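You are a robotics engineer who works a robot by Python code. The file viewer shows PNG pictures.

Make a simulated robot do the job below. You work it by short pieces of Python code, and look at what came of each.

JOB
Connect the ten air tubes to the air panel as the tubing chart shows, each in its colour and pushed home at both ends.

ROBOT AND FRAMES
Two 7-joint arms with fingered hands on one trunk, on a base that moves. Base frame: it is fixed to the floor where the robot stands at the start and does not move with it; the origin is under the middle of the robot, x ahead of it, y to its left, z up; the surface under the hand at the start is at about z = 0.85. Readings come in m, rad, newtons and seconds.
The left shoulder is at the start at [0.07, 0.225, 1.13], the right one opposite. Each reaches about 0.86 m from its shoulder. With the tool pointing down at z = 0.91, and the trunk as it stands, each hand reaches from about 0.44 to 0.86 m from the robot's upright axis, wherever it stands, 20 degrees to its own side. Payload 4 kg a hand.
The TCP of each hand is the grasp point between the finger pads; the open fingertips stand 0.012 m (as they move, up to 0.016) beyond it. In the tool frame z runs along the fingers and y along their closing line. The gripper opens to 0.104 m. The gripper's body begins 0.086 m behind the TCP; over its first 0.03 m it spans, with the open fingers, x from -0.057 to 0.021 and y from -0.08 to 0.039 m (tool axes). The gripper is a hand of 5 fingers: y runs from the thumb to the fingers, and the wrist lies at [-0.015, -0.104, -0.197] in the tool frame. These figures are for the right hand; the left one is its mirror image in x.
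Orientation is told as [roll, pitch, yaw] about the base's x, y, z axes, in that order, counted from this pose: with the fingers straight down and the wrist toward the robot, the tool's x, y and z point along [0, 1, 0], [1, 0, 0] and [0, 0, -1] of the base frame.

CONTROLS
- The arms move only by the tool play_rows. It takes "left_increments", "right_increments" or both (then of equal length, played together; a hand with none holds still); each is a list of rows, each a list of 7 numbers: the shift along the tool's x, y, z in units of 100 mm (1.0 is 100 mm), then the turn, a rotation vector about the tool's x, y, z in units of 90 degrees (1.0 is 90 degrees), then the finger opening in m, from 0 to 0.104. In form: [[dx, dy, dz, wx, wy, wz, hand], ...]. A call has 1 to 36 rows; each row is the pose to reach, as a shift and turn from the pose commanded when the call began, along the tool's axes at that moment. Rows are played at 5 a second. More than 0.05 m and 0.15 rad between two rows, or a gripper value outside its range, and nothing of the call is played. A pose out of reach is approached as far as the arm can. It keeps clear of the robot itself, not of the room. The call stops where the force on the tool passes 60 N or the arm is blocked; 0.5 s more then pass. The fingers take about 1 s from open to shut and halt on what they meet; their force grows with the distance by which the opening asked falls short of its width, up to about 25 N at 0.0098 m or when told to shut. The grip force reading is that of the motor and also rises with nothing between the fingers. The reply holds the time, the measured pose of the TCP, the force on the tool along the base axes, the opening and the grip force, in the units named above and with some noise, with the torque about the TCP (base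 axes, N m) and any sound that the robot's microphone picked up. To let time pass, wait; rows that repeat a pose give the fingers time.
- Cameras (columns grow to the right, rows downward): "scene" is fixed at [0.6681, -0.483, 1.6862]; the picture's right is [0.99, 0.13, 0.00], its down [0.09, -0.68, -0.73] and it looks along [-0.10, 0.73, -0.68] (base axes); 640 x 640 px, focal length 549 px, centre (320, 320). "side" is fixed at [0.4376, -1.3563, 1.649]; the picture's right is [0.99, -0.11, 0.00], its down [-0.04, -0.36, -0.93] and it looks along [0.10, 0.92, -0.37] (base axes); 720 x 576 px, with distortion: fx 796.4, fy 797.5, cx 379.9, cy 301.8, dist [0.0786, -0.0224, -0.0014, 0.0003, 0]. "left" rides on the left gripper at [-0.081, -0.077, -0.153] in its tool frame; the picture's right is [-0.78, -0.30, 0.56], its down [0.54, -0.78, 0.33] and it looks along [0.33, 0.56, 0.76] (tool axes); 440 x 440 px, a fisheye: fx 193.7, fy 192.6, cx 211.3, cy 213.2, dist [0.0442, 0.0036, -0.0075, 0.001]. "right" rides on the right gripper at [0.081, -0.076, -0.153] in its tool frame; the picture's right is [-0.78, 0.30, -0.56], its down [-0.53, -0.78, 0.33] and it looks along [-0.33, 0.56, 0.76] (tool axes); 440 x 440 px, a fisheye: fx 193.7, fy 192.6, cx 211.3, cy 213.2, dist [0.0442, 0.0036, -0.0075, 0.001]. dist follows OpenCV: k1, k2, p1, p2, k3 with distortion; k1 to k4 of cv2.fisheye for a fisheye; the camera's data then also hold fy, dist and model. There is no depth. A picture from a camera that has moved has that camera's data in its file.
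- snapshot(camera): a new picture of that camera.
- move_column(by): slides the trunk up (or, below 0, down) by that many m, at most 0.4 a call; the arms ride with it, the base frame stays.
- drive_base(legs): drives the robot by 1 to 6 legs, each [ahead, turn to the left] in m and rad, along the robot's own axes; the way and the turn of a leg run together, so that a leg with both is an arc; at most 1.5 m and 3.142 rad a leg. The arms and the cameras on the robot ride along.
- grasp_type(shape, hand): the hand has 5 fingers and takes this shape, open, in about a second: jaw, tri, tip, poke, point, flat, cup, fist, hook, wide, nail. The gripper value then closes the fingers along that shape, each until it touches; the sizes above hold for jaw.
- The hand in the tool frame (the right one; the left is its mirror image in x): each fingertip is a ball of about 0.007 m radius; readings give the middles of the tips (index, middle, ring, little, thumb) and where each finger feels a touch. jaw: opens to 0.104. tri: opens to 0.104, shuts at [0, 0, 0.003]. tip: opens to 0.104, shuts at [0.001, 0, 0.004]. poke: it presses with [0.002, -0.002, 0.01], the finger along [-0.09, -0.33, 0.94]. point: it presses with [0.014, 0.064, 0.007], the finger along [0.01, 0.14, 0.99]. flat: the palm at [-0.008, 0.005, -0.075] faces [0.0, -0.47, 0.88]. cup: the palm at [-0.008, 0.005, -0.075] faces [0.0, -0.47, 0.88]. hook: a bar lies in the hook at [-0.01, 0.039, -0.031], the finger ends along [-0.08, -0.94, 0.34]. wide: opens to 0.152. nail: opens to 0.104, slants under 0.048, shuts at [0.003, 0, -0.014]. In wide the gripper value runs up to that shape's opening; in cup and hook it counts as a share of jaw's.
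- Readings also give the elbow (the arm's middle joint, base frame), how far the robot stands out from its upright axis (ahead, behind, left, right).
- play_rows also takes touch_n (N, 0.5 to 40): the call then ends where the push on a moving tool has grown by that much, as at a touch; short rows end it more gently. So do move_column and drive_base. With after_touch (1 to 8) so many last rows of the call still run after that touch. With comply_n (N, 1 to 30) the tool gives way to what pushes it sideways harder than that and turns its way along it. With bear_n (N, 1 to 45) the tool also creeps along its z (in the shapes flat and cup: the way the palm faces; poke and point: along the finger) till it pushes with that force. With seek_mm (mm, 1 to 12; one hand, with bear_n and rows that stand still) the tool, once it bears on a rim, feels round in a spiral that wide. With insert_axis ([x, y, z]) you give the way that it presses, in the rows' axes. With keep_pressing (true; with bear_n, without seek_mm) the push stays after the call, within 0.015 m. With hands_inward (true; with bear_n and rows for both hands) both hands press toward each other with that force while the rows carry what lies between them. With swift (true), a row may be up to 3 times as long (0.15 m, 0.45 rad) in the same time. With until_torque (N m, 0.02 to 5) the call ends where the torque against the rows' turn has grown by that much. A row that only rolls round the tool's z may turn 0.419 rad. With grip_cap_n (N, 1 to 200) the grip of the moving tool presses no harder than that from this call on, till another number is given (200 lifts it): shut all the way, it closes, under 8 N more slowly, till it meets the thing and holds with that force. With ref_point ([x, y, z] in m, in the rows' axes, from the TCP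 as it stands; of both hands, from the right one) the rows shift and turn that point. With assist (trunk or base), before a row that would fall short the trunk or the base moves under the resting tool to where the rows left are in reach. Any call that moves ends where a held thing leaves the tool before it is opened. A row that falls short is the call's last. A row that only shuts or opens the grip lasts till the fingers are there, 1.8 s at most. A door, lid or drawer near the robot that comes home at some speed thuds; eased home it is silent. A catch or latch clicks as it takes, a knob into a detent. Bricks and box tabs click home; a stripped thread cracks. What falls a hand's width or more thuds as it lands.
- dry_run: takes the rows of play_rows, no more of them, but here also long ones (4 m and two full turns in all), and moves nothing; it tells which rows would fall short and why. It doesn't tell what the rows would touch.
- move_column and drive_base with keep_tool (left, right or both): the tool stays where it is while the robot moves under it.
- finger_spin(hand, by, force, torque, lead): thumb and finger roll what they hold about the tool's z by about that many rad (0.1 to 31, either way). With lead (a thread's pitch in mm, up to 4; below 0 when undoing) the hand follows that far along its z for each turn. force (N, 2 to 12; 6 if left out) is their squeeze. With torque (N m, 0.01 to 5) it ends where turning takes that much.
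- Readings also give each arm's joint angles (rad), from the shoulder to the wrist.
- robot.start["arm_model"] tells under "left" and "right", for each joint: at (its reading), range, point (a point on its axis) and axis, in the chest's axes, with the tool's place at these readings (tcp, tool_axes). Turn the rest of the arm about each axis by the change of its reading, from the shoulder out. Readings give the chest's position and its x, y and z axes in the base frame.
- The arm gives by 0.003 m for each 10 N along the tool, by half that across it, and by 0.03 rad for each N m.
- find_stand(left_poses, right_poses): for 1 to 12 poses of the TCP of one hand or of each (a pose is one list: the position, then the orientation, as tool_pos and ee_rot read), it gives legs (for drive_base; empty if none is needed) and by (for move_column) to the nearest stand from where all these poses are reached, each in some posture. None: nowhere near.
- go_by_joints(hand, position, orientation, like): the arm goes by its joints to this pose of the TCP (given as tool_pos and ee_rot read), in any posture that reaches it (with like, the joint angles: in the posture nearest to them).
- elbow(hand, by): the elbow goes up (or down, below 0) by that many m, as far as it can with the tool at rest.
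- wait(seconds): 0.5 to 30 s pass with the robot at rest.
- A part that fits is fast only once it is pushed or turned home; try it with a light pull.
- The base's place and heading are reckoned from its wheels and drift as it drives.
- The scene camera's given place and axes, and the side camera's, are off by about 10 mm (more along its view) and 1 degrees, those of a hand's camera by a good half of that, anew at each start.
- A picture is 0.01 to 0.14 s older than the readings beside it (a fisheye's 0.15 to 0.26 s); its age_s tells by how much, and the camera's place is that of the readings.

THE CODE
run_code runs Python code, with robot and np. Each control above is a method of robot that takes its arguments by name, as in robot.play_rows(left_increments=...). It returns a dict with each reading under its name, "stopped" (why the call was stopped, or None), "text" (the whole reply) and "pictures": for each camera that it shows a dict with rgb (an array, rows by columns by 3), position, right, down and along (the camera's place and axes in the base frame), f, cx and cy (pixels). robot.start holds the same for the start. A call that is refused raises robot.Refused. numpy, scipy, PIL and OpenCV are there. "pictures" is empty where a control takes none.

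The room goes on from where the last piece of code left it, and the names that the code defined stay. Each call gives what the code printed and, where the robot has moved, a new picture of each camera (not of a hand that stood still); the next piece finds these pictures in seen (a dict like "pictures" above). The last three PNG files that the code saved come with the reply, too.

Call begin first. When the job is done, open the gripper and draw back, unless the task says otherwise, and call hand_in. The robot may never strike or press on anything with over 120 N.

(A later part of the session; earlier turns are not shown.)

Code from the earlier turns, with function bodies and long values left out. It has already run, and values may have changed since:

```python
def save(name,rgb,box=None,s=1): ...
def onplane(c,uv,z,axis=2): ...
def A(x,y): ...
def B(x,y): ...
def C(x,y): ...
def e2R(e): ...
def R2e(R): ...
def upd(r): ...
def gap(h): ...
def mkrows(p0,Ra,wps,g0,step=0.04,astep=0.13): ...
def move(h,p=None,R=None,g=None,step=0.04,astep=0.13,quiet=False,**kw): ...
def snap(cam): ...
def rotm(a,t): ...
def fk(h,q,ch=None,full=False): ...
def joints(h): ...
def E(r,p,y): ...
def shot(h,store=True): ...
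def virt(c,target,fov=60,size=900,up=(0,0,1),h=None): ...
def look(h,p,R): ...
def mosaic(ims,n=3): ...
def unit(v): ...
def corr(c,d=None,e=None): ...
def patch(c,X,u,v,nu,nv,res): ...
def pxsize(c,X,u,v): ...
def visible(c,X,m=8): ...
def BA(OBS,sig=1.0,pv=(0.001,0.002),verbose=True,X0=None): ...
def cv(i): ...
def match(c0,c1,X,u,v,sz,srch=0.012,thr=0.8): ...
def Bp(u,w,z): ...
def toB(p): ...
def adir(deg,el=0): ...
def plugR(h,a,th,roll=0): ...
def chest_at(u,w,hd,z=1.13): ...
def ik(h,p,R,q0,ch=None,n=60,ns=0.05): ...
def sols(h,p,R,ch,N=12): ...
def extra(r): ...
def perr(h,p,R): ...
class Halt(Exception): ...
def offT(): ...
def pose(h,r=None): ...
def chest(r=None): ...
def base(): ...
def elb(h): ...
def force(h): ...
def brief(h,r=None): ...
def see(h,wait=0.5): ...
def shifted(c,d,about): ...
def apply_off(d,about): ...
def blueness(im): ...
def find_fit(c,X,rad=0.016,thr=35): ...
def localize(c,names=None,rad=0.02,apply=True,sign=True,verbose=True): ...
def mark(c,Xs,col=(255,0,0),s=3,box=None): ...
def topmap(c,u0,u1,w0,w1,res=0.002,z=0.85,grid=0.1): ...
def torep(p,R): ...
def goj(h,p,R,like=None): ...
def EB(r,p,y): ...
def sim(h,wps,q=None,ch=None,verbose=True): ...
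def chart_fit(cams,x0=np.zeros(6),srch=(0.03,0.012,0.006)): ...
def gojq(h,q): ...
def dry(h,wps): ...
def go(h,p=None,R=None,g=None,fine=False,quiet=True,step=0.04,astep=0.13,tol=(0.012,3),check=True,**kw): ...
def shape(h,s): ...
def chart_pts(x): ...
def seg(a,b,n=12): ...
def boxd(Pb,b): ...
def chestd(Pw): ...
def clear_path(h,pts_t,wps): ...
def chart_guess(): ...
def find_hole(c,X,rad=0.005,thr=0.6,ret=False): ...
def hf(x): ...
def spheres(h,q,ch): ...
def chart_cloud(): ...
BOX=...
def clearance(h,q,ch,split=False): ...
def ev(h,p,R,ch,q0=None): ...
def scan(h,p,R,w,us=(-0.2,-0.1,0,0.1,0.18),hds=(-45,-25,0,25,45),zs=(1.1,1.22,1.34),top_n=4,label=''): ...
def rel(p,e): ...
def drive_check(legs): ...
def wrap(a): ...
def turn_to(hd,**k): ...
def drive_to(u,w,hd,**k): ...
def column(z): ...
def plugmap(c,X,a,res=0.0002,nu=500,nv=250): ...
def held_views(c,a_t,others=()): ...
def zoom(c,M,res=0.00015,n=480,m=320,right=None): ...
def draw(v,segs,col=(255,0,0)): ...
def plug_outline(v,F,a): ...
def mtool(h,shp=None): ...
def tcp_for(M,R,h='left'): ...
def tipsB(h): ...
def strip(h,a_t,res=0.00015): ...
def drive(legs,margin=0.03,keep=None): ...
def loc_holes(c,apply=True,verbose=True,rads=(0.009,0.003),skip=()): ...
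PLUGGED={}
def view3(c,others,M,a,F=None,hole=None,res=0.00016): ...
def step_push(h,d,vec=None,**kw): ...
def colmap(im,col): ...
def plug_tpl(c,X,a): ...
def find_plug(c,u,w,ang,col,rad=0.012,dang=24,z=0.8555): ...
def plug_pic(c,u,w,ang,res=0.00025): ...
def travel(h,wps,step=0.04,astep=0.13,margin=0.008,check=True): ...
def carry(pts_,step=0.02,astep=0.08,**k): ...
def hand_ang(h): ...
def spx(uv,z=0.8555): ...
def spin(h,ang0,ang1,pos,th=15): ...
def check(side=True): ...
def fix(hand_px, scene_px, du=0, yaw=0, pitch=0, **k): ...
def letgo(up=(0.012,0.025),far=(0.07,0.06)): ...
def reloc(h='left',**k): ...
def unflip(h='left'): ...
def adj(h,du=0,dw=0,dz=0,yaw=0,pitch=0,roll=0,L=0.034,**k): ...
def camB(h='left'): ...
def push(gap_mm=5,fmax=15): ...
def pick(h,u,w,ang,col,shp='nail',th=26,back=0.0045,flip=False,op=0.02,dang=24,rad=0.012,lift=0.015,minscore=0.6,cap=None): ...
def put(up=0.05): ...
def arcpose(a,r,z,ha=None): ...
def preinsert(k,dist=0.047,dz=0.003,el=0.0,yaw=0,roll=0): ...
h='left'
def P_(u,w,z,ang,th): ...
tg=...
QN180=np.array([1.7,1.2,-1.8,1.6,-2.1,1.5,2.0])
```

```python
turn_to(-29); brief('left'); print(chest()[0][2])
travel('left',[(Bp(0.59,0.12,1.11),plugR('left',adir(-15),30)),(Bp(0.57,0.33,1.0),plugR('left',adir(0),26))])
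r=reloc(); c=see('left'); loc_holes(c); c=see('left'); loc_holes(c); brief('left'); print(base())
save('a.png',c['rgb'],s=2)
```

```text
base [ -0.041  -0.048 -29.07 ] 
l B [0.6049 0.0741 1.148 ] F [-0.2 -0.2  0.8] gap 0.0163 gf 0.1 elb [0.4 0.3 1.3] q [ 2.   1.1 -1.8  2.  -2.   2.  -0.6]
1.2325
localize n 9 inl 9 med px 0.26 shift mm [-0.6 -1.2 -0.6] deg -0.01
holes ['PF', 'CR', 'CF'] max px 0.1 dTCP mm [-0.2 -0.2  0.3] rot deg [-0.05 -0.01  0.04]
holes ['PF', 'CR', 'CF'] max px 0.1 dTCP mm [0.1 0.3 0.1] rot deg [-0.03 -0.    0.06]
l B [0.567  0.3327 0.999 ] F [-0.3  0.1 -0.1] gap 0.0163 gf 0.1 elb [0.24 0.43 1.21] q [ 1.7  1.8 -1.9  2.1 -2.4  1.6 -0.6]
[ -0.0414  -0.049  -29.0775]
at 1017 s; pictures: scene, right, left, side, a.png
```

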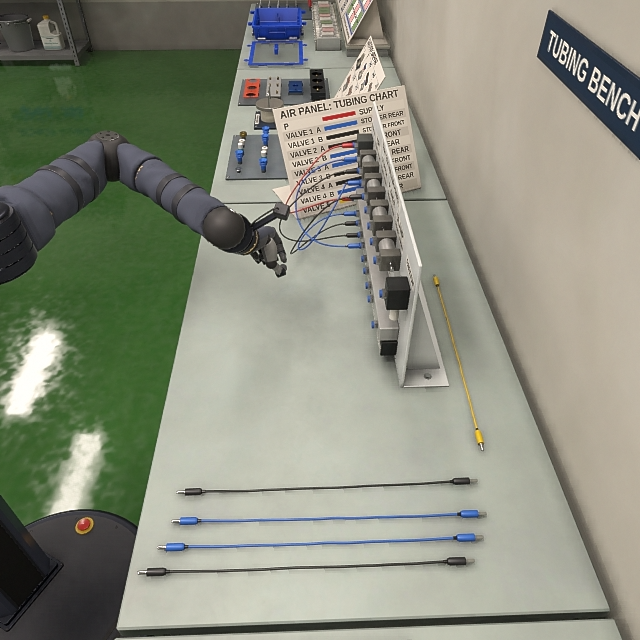

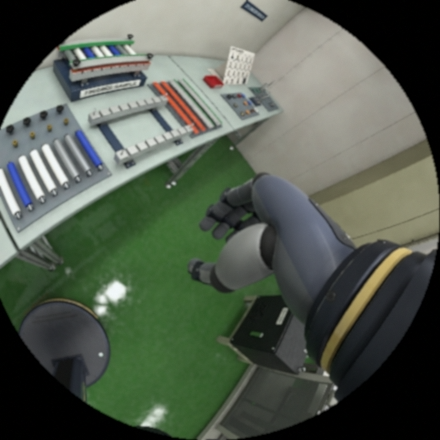

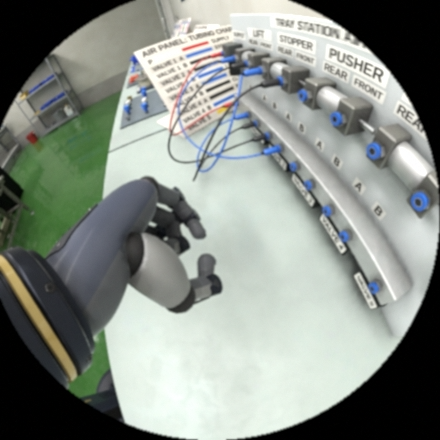

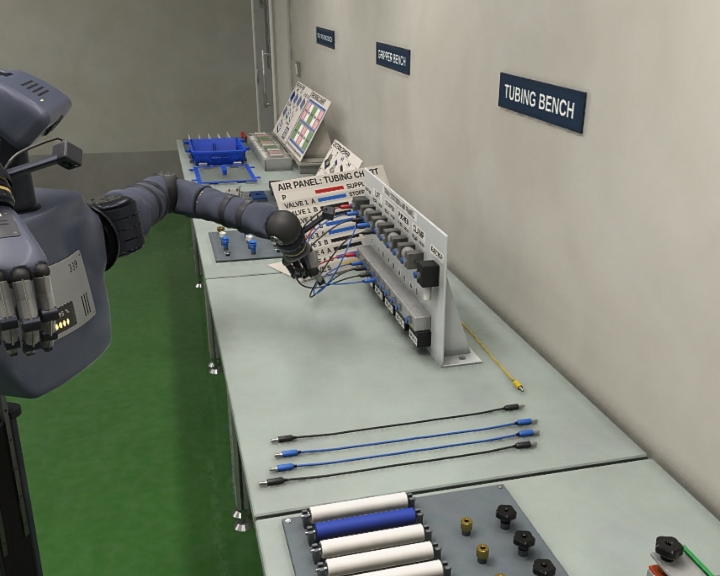

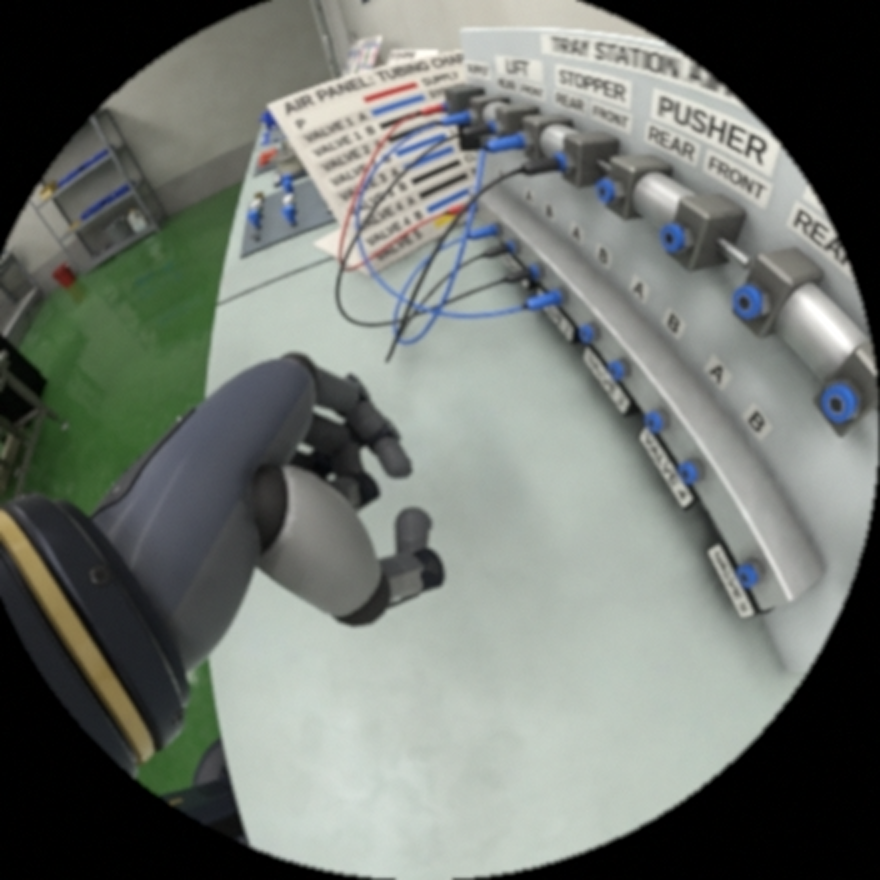

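```python
c=see('scene'); PL={}
for n,(u,w,col) in dict(k4=(0.41,-0.10,'black'),b5=(0.407,-0.15,'blue'),b6=(0.392,-0.193,'blue'),k7=(0.368,-0.231,'black')).items():
    PL[n]=find_plug(c,u,w,180,col,0.012,12); print(n,np.round(PL[n],3))
go('left',g=0.02)
travel('left',[(Bp(0.52,0.15,0.97),plugR('left',adir(20),20))])
spin('left',20,180,Bp(0.45,-0.09,0.95),th=20)
o=PL['k4']; pick('left',o[0],o[1],o[2],'black',th=26); brief('left')
```

```text
k4 [  0.41   -0.1   179.      0.829]
b5 [  0.409  -0.152 179.      0.959]
b6 [  0.394  -0.194 179.      0.966]
k7 [  0.371  -0.232 178.      0.802]
plug at [ 0.4085 -0.096 ] 180.0 score 0.87
tips z [0.8574 0.8592] ['left_touch: [-, -, -, -, [0.0019, -0.0204, -0.0072]]']
gap 0.0078 0.0071 gf 3.2
l B [ 0.4105 -0.0953  0.8572] F [ 0.2 -0.3 -0.5] gap 0.0071 gf 3.2 elb [0.43 0.26 1.2 ] q [ 1.5  1.  -2.1  1.8 -0.8  0.6  2.4] left_touch: [[-0.0029, 0.0035, -0.0133], -, -, -, [-0.0019, -0.0067, -0.0132]]
at 1036 s; pictures: scene, left, side, pk.png
```

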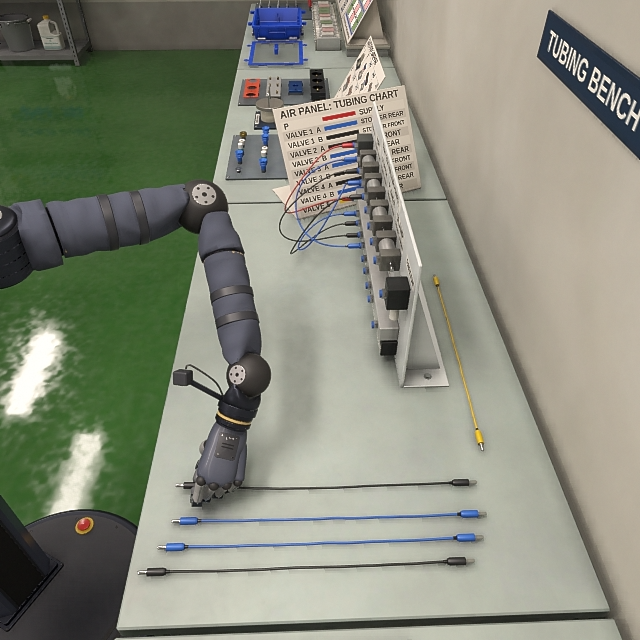

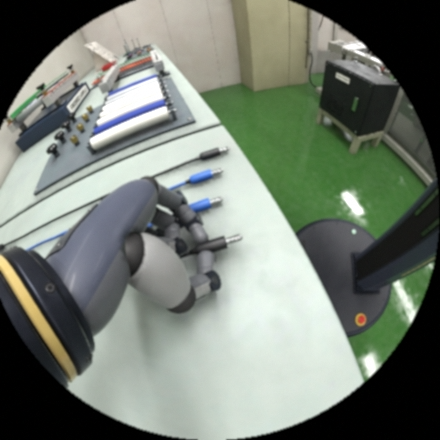

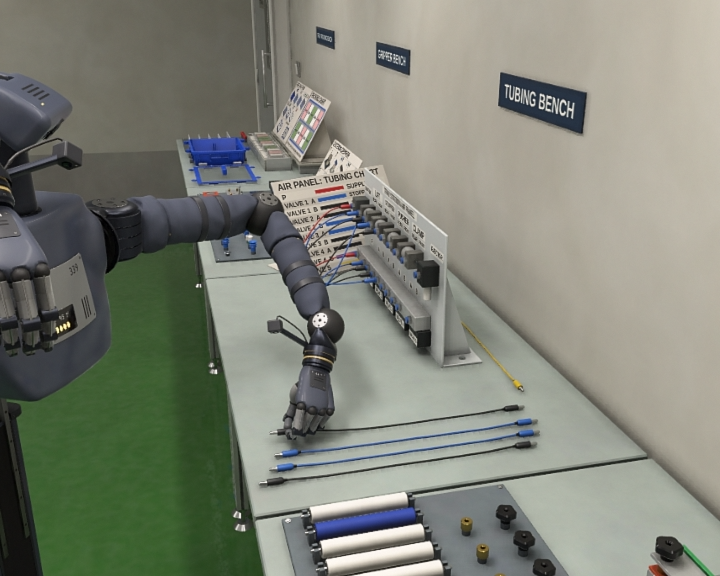

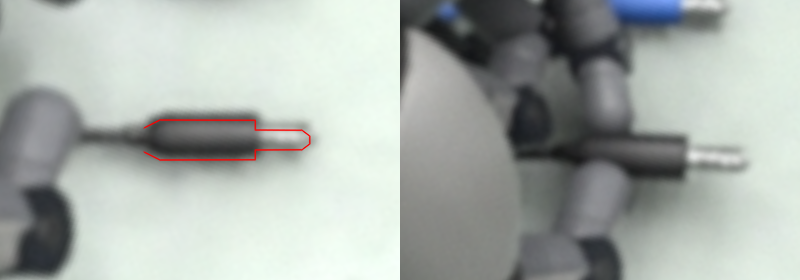

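```python
carry([(0.40,0.03,0.875,145),(0.39,0.22,0.875,110),(0.39,0.42,0.872,90)])
brief('left'); M=put(); print(M); K4=M
c=see('scene'); save('a.png',topmap(c,0.32,1.0,-0.3,0.6,0.001)['rgb'] if isinstance(topmap(c,0.32,1.0,-0.3,0.6,0.01),dict) else topmap(c,0.32,1.0,-0.3,0.6,0.001))
```

```text
l B [0.3919 0.4229 0.8595] F [-0.4  0.3  0.1] gap 0.0057 gf 3.0 elb [0.27 0.41 1.22] q [ 1.5  1.7 -2.1  1.7 -1.7  1.7  0.6] left_touch: [[-0.0031, 0.004, -0.0134], -, -, -, [-0.0021, -0.0087, -0.0131]]
[0.3923 0.4206 0.8579]
at 1046 s; pictures: scene, left, side, a.png
```

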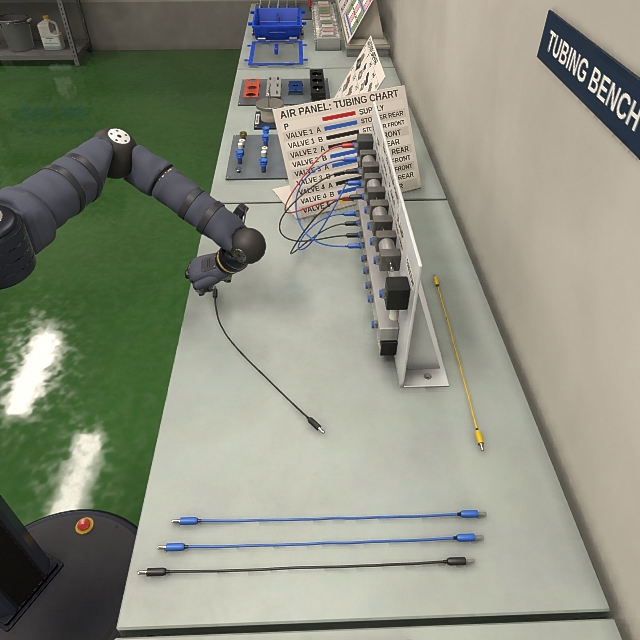

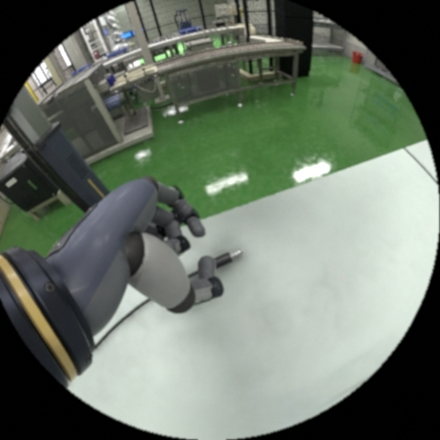

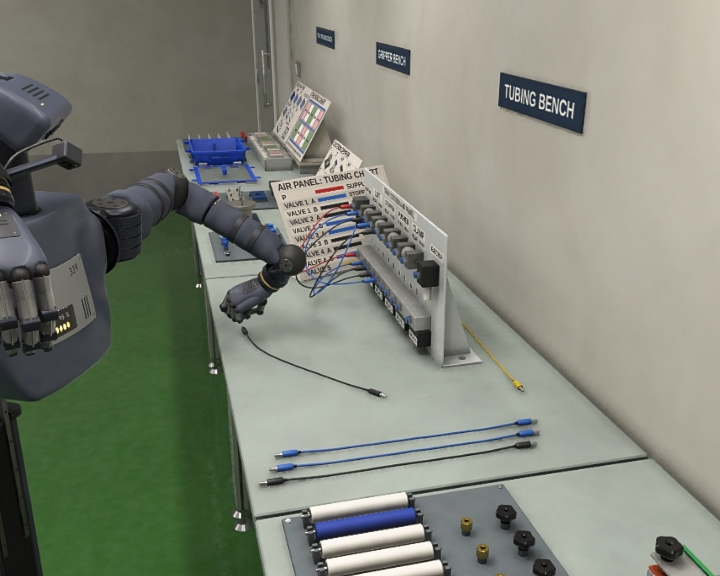

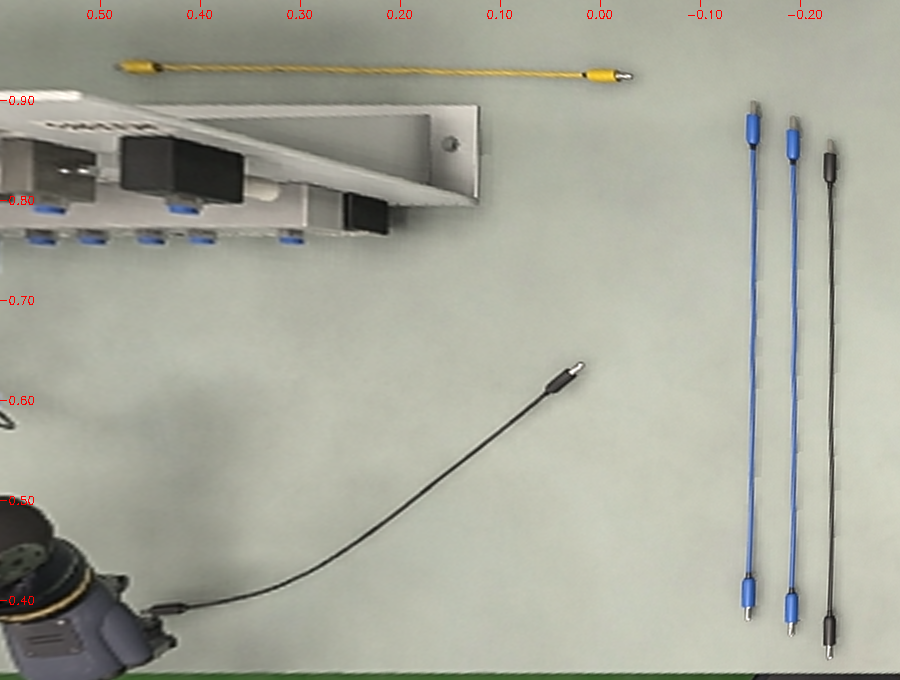

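```python
travel('left',[(Bp(0.44,0.2,0.95),plugR('left',adir(120),22)),(Bp(0.45,-0.14,0.94),plugR('left',adir(180),24))])
o=PL['b5']; pick('left',o[0],o[1],o[2],'blue',th=26,op=0.019,rad=0.009); brief('left')
```

```text
plug at [ 0.407  -0.1492] 179.0 score 0.96
tips z [0.8569 0.8582] ['left_touch: [-, -, -, -, [0.0022, -0.02, -0.007]]']
gap 0.0077 0.0064 gf 2.8
l B [ 0.4068 -0.1482  0.8578] F [ 0.4  0.1 -0.3] gap 0.0064 gf 2.8 elb [0.44 0.22 1.18] q [ 1.4  0.9 -1.9  1.7 -0.9  0.6  2.5] left_touch: [[-0.003, 0.0043, -0.0127], -, -, -, [-0.0022, -0.0073, -0.0127]]
at 1062 s; pictures: scene, left, side, pk.png
```

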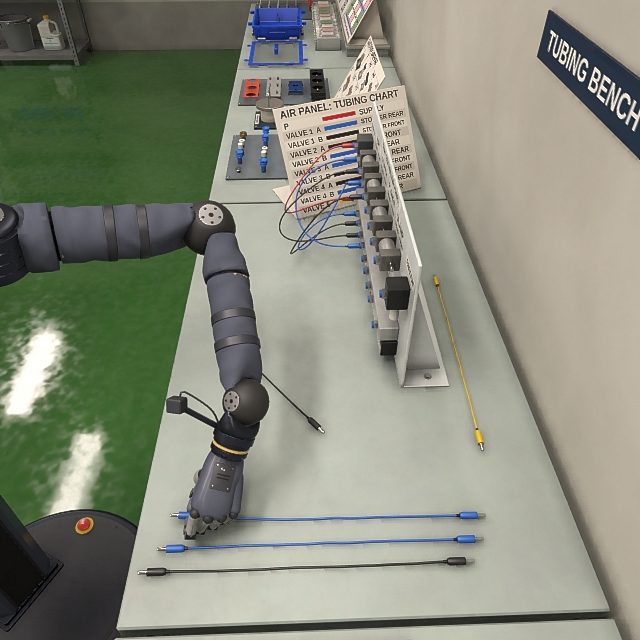

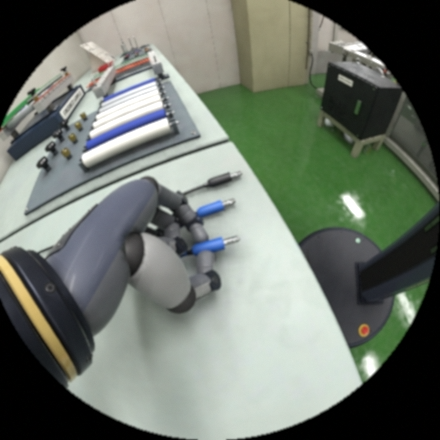

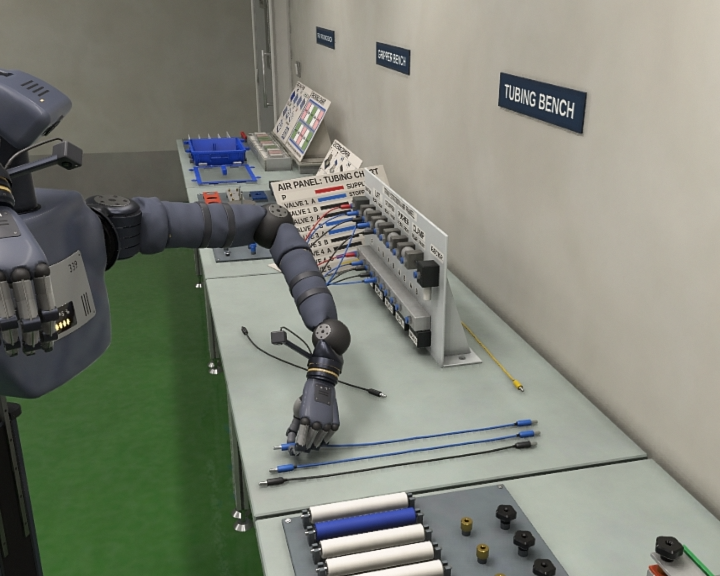

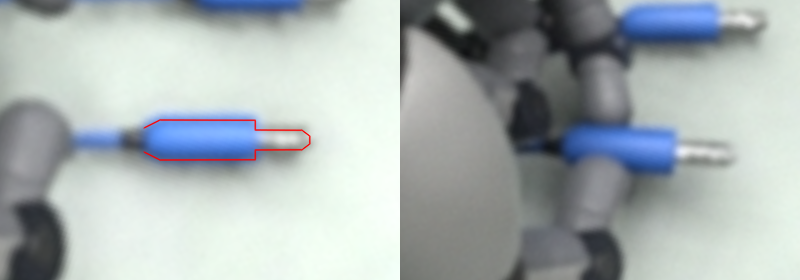

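```python
carry([(0.43,-0.11,0.93,165),(0.48,-0.03,1.02,135),(0.57,0.11,1.05,95)])
carry([(0.59,0.28,1.02,45),(0.61,0.41,0.955,5)]); brief('left')
preinsert('3A',dz=0.004,el=-1,yaw=2)
```

```text
l B [0.6117 0.4101 0.9408] F [ 0.6  0.5 -0.8] gap 0.0051 gf 3.0 elb [0.25 0.42 1.2 ] q [ 1.8  1.8 -2.2  1.7 -2.5  1.4 -0.6] left_touch: [[0.0002, 0.0033, -0.0087], -, -, -, [-0.0002, -0.0072, -0.01]]
loc_holes: only 1
l B [0.697  0.4541 0.9179] F [ 0.3  0.2 -0.1] gap 0.0046 gf 4.2 elb [0.32 0.38 1.22] q [ 1.7  1.5 -2.2  1.2 -2.3  1.1 -0.8] left_touch: [[-0.0022, 0.0028, -0.0088], -, -, -, [0.0003, -0.0074, -0.0088]]
down(w,z) per view [[-0.9, -0.43], [-0.6, -0.8], [-0.36, -0.93]]
cam [0.708 0.378 1.091]
at 1079 s; pictures: scene, left, side, a.png
```

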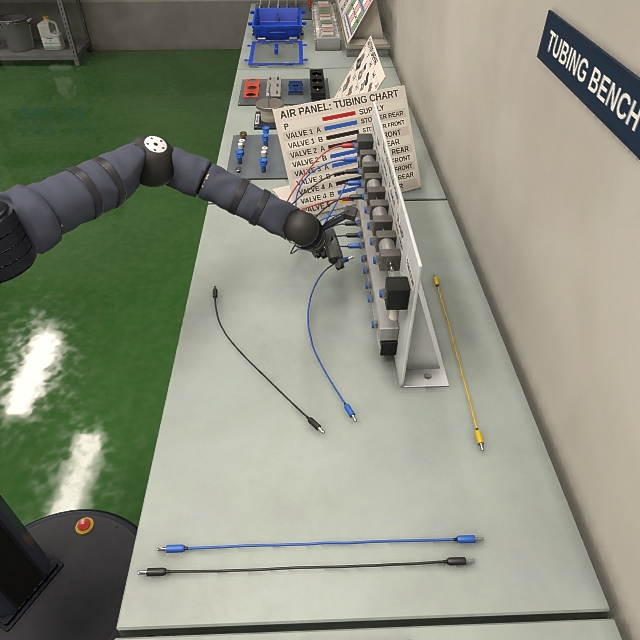

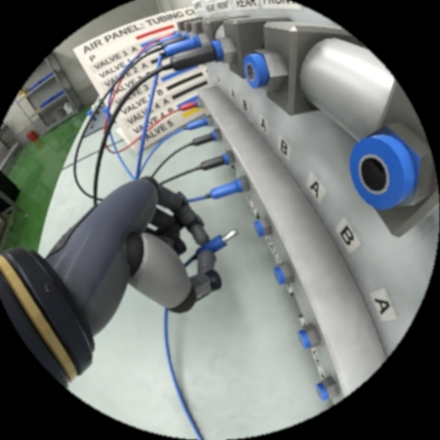

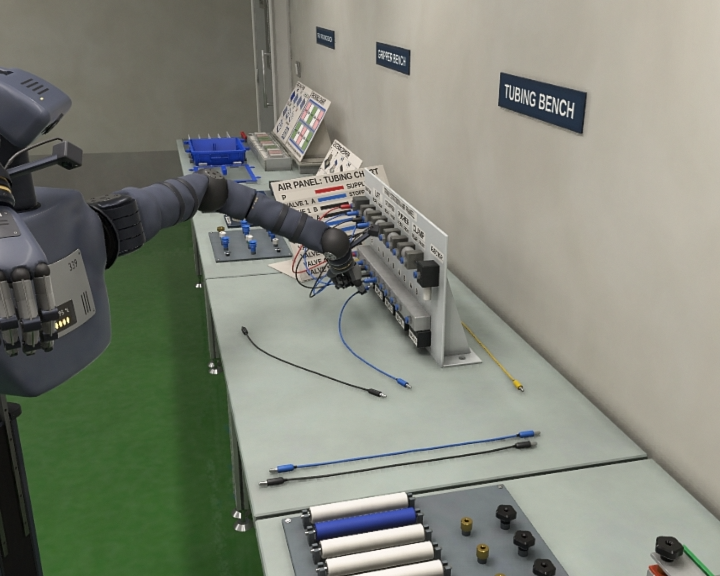

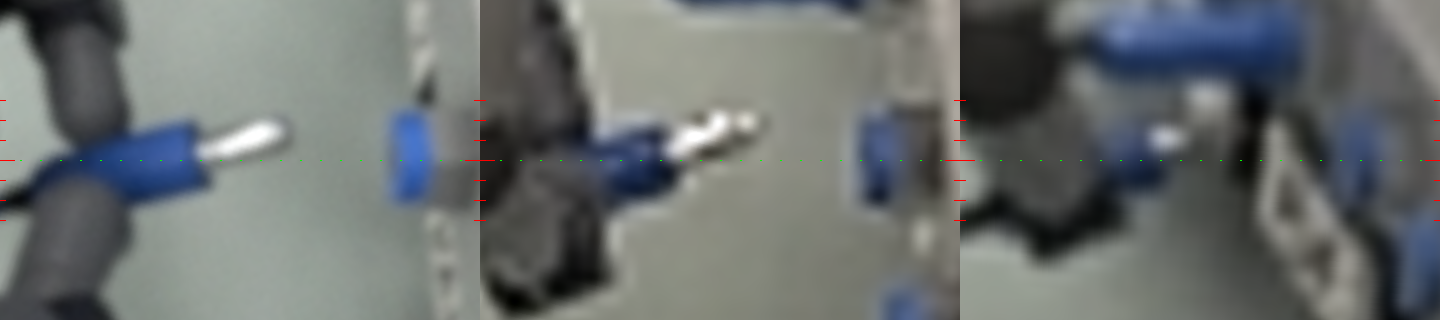

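```python
carry([(0.62,0.42,0.925,15),(0.60,0.37,0.875,55)])
M=put(up=0.04); print(M)
c=see('left'); o=find_plug(c,M[0],M[1],58,'blue',0.015,24); print(o)
pick('left',M[0]+0.003,M[1]+0.004,58,'blue',th=26); brief('left')
```

```text
[0.5993 0.37   0.8601]
(0.6070543238253316, 0.3771720154156025, 29.0, 0.7355045676231384)
plug at [0.6035 0.3745] 40.0 score 0.98
tips z [0.8575 0.8592] ['left_touch: [[0.0031, 0.0209, -0.0076], -, -, -, [0.0024, -0.0201, -0.0065]]']
gap 0.0083 0.0066 gf 2.7
l B [0.6025 0.3712 0.8578] F [-0.1 -0.2  0.2] gap 0.0066 gf 2.7 elb [0.37 0.34 1.21] q [ 1.5  1.3 -2.1  1.4 -2.   1.5  0. ] left_touch: [[-0.0029, 0.0038, -0.0121], -, -, -, [-0.0024, -0.0067, -0.0135]]
at 1098 s; pictures: scene, left, side, pk.png
```

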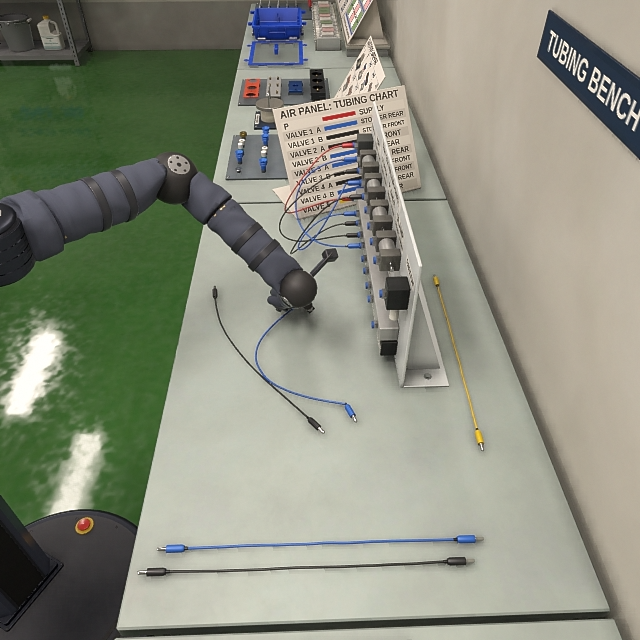

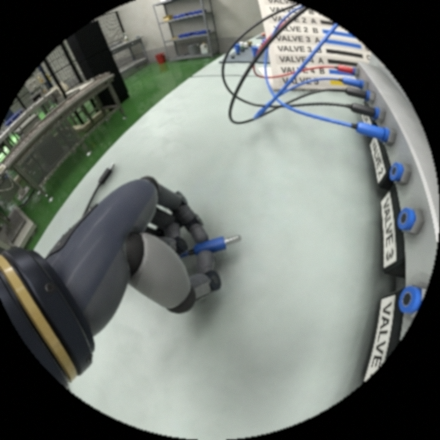

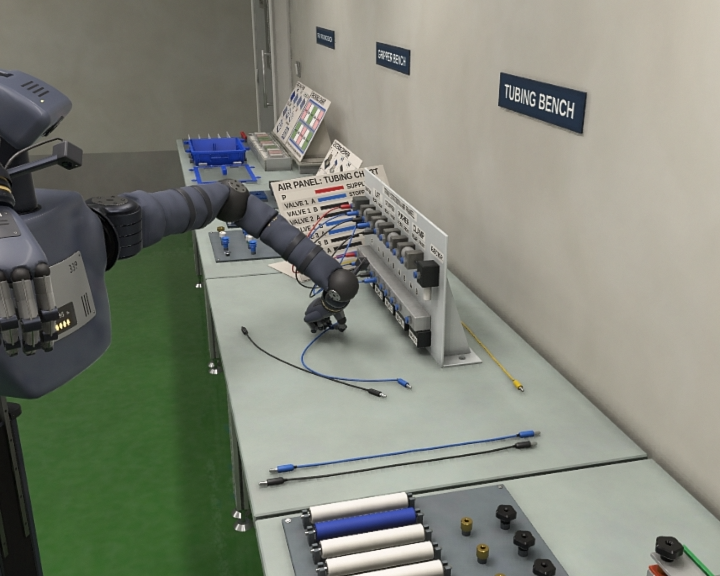

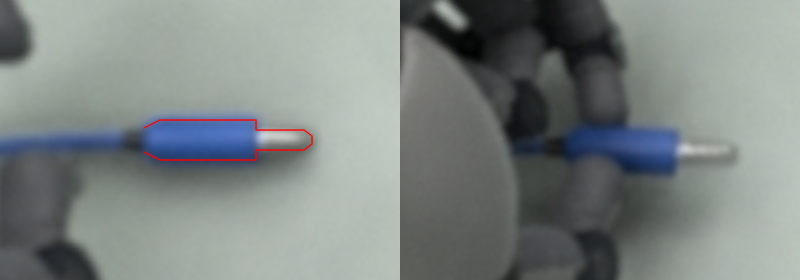

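```python
carry([(0.625,0.42,0.925,10)])
preinsert('3A',dz=0.004,el=-1,yaw=2)
```

```text
loc_holes: only 1
l B [0.6972 0.4521 0.9189] F [-0.   0.4 -0.2] gap 0.0044 gf 4.6 elb [0.32 0.38 1.22] q [ 1.5  1.5 -2.   1.3 -2.3  1.1 -0.8] left_touch: [[-0.0029, 0.0026, -0.0115], -, -, -, [-0.0021, -0.0072, -0.0123]]
down(w,z) per view [[-0.91, -0.43], [-0.6, -0.8], [-0.36, -0.93]]
cam [0.708 0.376 1.092]
at 1106 s; pictures: scene, left, side, a.png
```

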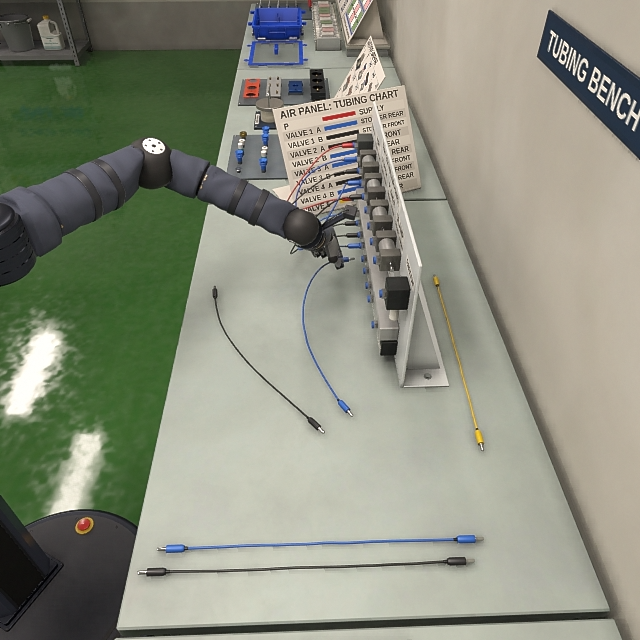

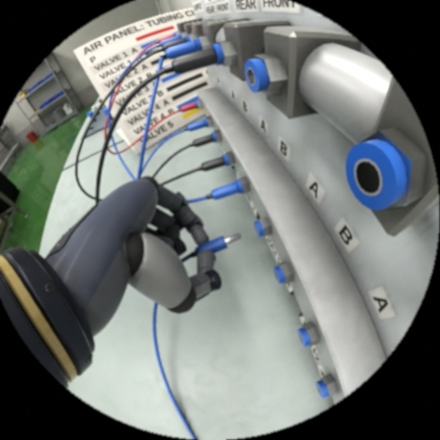

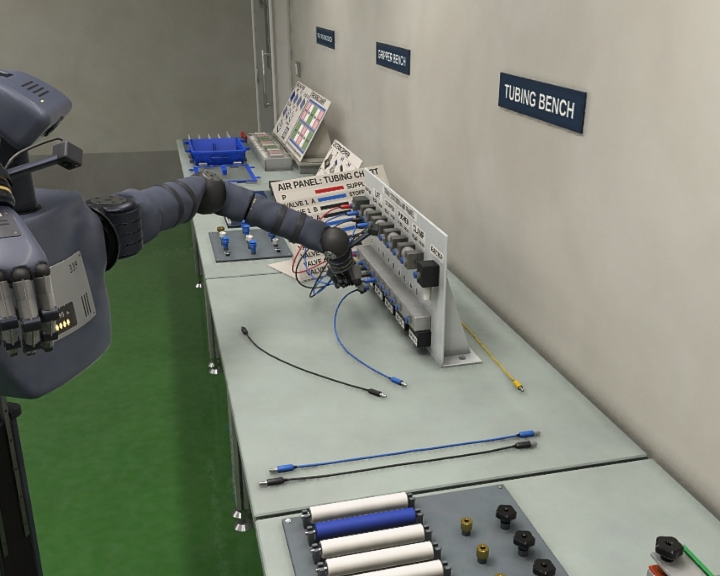

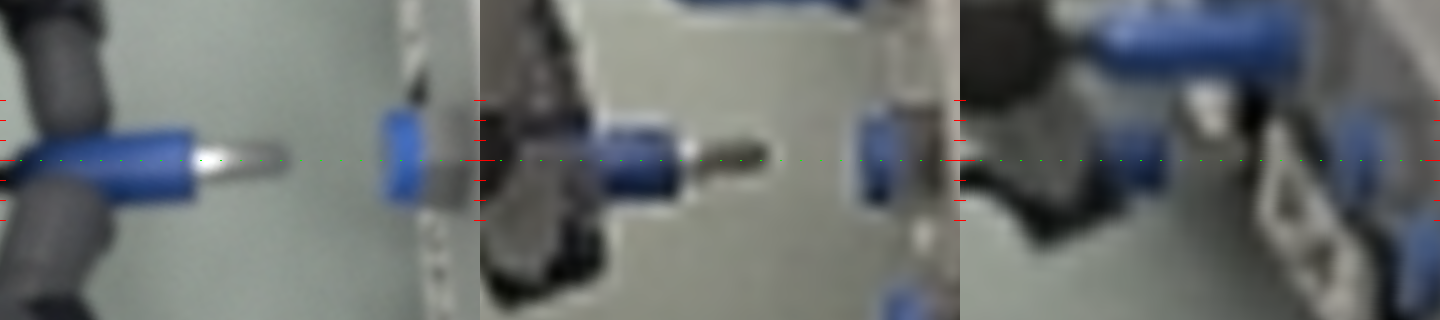

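```python
fix(2,-7,du=10,pitch=-3,roll=-3); check(); print(camB('left'))
```

```text
fix dw,dz mm [ 1.6 -2.5]
l B [0.7071 0.4524 0.9168] F [ 0.1 -0.1  0.4] gap 0.0044 gf 5.4 elb [0.33 0.38 1.22] q [ 1.5  1.5 -2.   1.1 -2.2  1.1 -0.9] left_touch: [[-0.0029, 0.0033, -0.0107], -, -, -, [-0.0011, -0.0069, -0.0117]]
down(w,z) per view [[-0.92, -0.39], [-0.6, -0.8], [-0.36, -0.93]]
[0.727 0.384 1.092]
at 1108 s; pictures: scene, left, side, a.png
```

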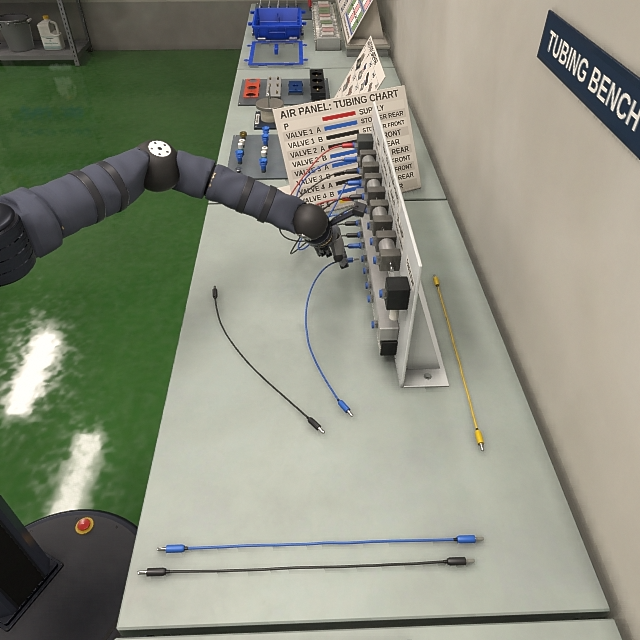

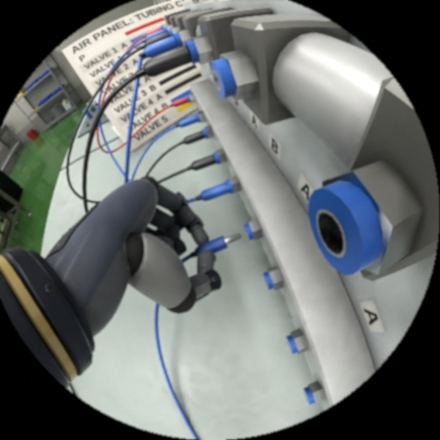

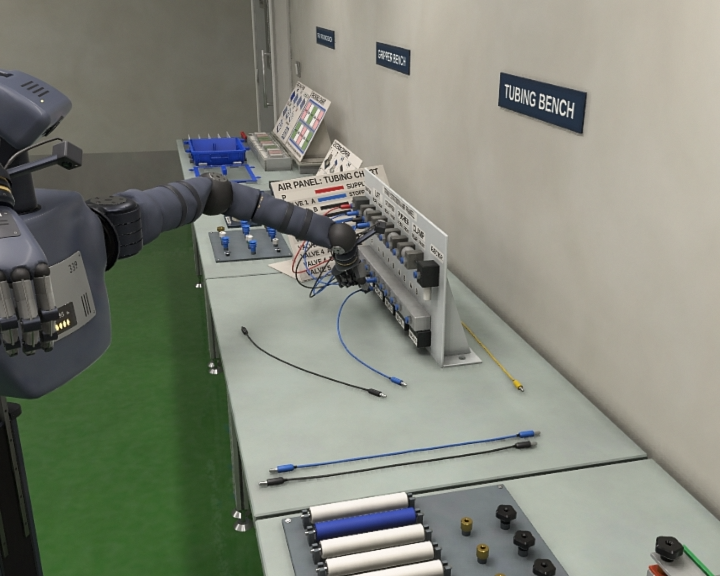

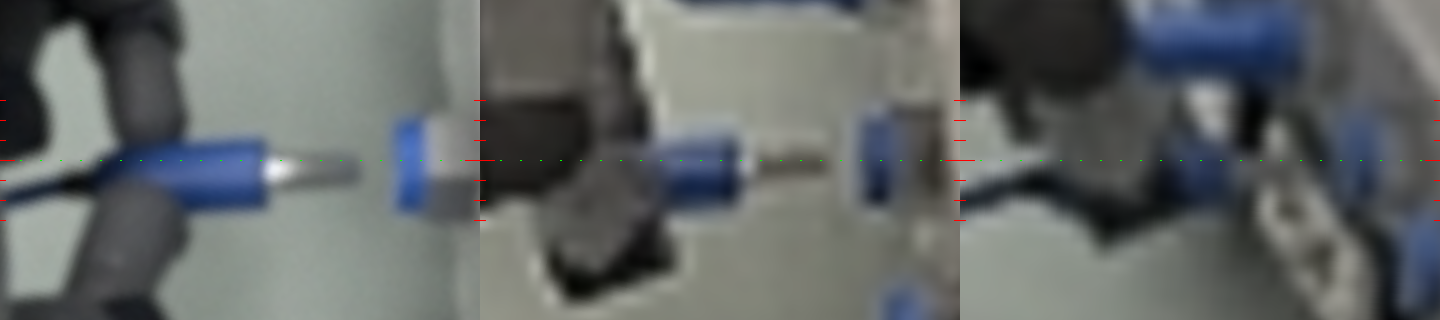

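```python
fix(7,5); push(6); letgo(); print(PLUGGED); brief('left')
```

```text
fix dw,dz mm [1.2 0.1]
3:0/0/0 6:-0/-0/-0 8:1/-0/-0 10:2/-1/-1 12:4/-1/-0 14:4/-1/0 16:4/-2/-0 18:7/-2/0 20:9/-2/0 22:9/-2/-1 24:11/-3/-0 26:10/-3/1 heard: snap 28:13/-3/0 30:17/-4/1
pull -13 -6 -3 -0 4
{'1A': 'blue', '1B': 'black', '2A': 'black', 'P': 'red', 'SUP': 'red', '2B': 'blue', 'LR': 'blue', 'LF': 'black', 'SR': 'blue', 'SF': 'black', '3A': 'blue'}
l B [0.6572 0.4559 0.9775] F [0.2 0.2 0.1] gap 0.0168 gf 0.1 elb [0.27 0.41 1.22] q [ 1.6  1.7 -1.8  1.4 -2.3  1.3 -1. ]
at 1128 s; pictures: scene, left, side, a.png
```

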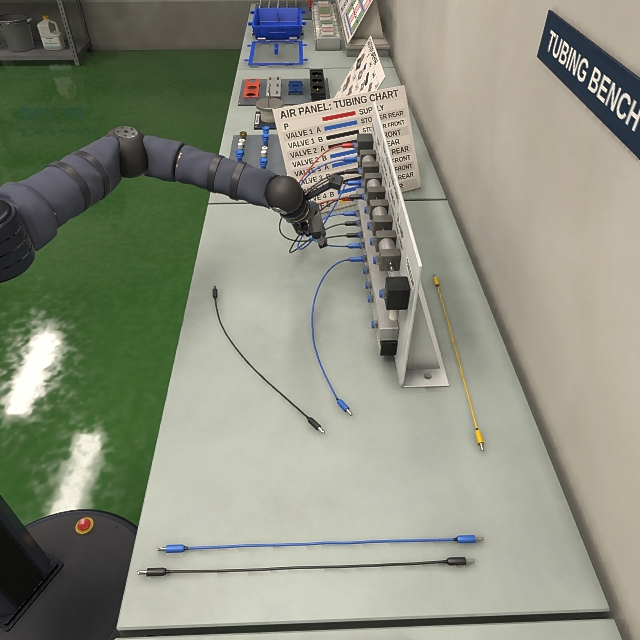

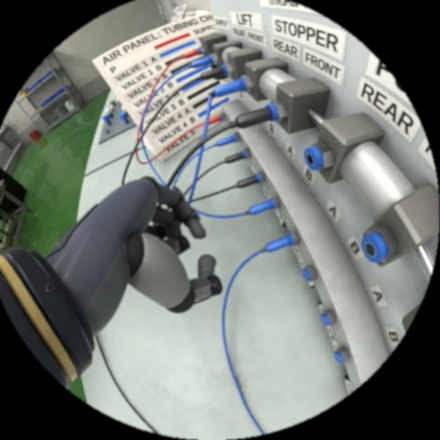

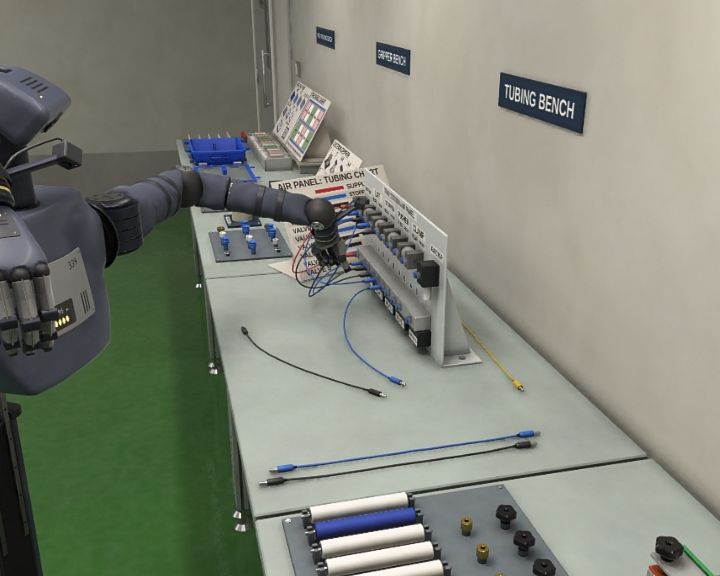

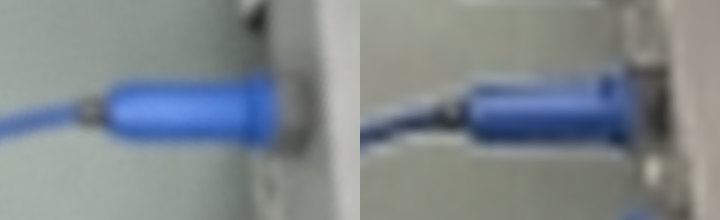

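```python
travel('left',[(Bp(0.55,0.38,0.99),plugR('left',adir(20),26)),(Bp(0.42,0.38,0.94),plugR('left',adir(85),26))])
c=see('scene'); o=find_plug(c,0.392,0.43,90,'black',0.015,18); print(o)
pick('left',o[0],o[1],o[2],'black',th=26); brief('left')
```

```text
(0.39268233817162834, 0.41961449178177346, 95.0, 0.870360255241394)
plug at [0.3932 0.4273] 98.0 score 0.87
tips z [0.8584 0.8594] ['left_touch: [-, -, -, -, [0.0021, -0.0201, -0.0068]]']
gap 0.009 0.0068 gf 3.0
l B [0.3931 0.4264 0.8577] F [0.1 0.  0.2] gap 0.0068 gf 3.0 elb [0.27 0.41 1.22] q [ 1.4  1.7 -2.   1.6 -1.5  1.7  0.7] left_touch: [[-0.0033, 0.0039, -0.0135], -, -, -, [-0.0018, -0.0075, -0.0138]]
at 1144 s; pictures: scene, left, side, pk.png
```

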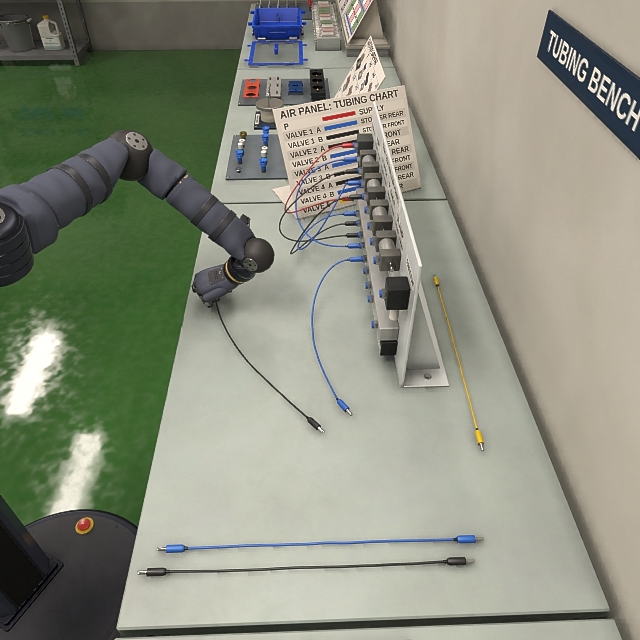

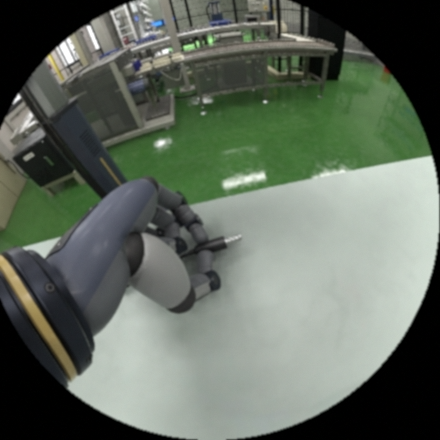

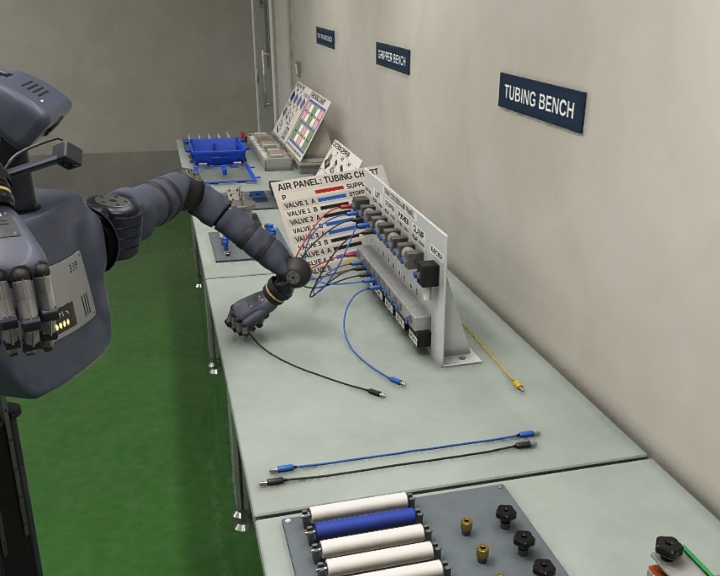

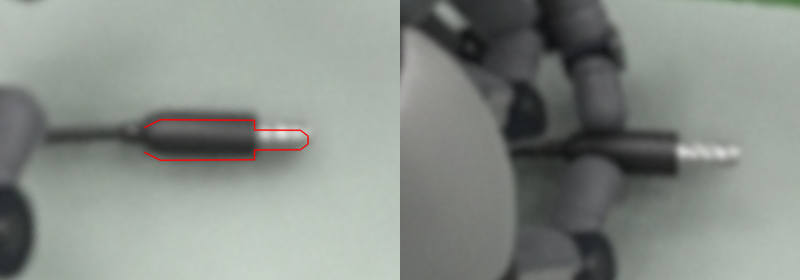

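```python
carry([(0.46,0.41,0.90,55),(0.56,0.40,0.945,15),(0.61,0.405,0.952,0)])
preinsert('3B',dz=0.003,el=-3,yaw=2,roll=-3)
```

```text
holes ['PR', 'PF'] max px 0.1 dTCP mm [-1.1 -0.   0.8] rot deg [-0.08 -0.01  0.18]
l B [0.697 0.406 0.918] F [-0.4 -0.3  0.1] gap 0.0059 gf 4.4 elb [0.33 0.38 1.21] q [ 1.3  1.5 -1.7  1.3 -2.2  1.2 -0.8] left_touch: [[-0.0049, 0.0037, -0.0119], -, -, -, [-0.0023, -0.0067, -0.0131]]
down(w,z) per view [[-0.92, -0.38], [-0.61, -0.79], [-0.37, -0.93]]
cam [0.714 0.338 1.094]
at 1155 s; pictures: scene, left, side, a.png
```

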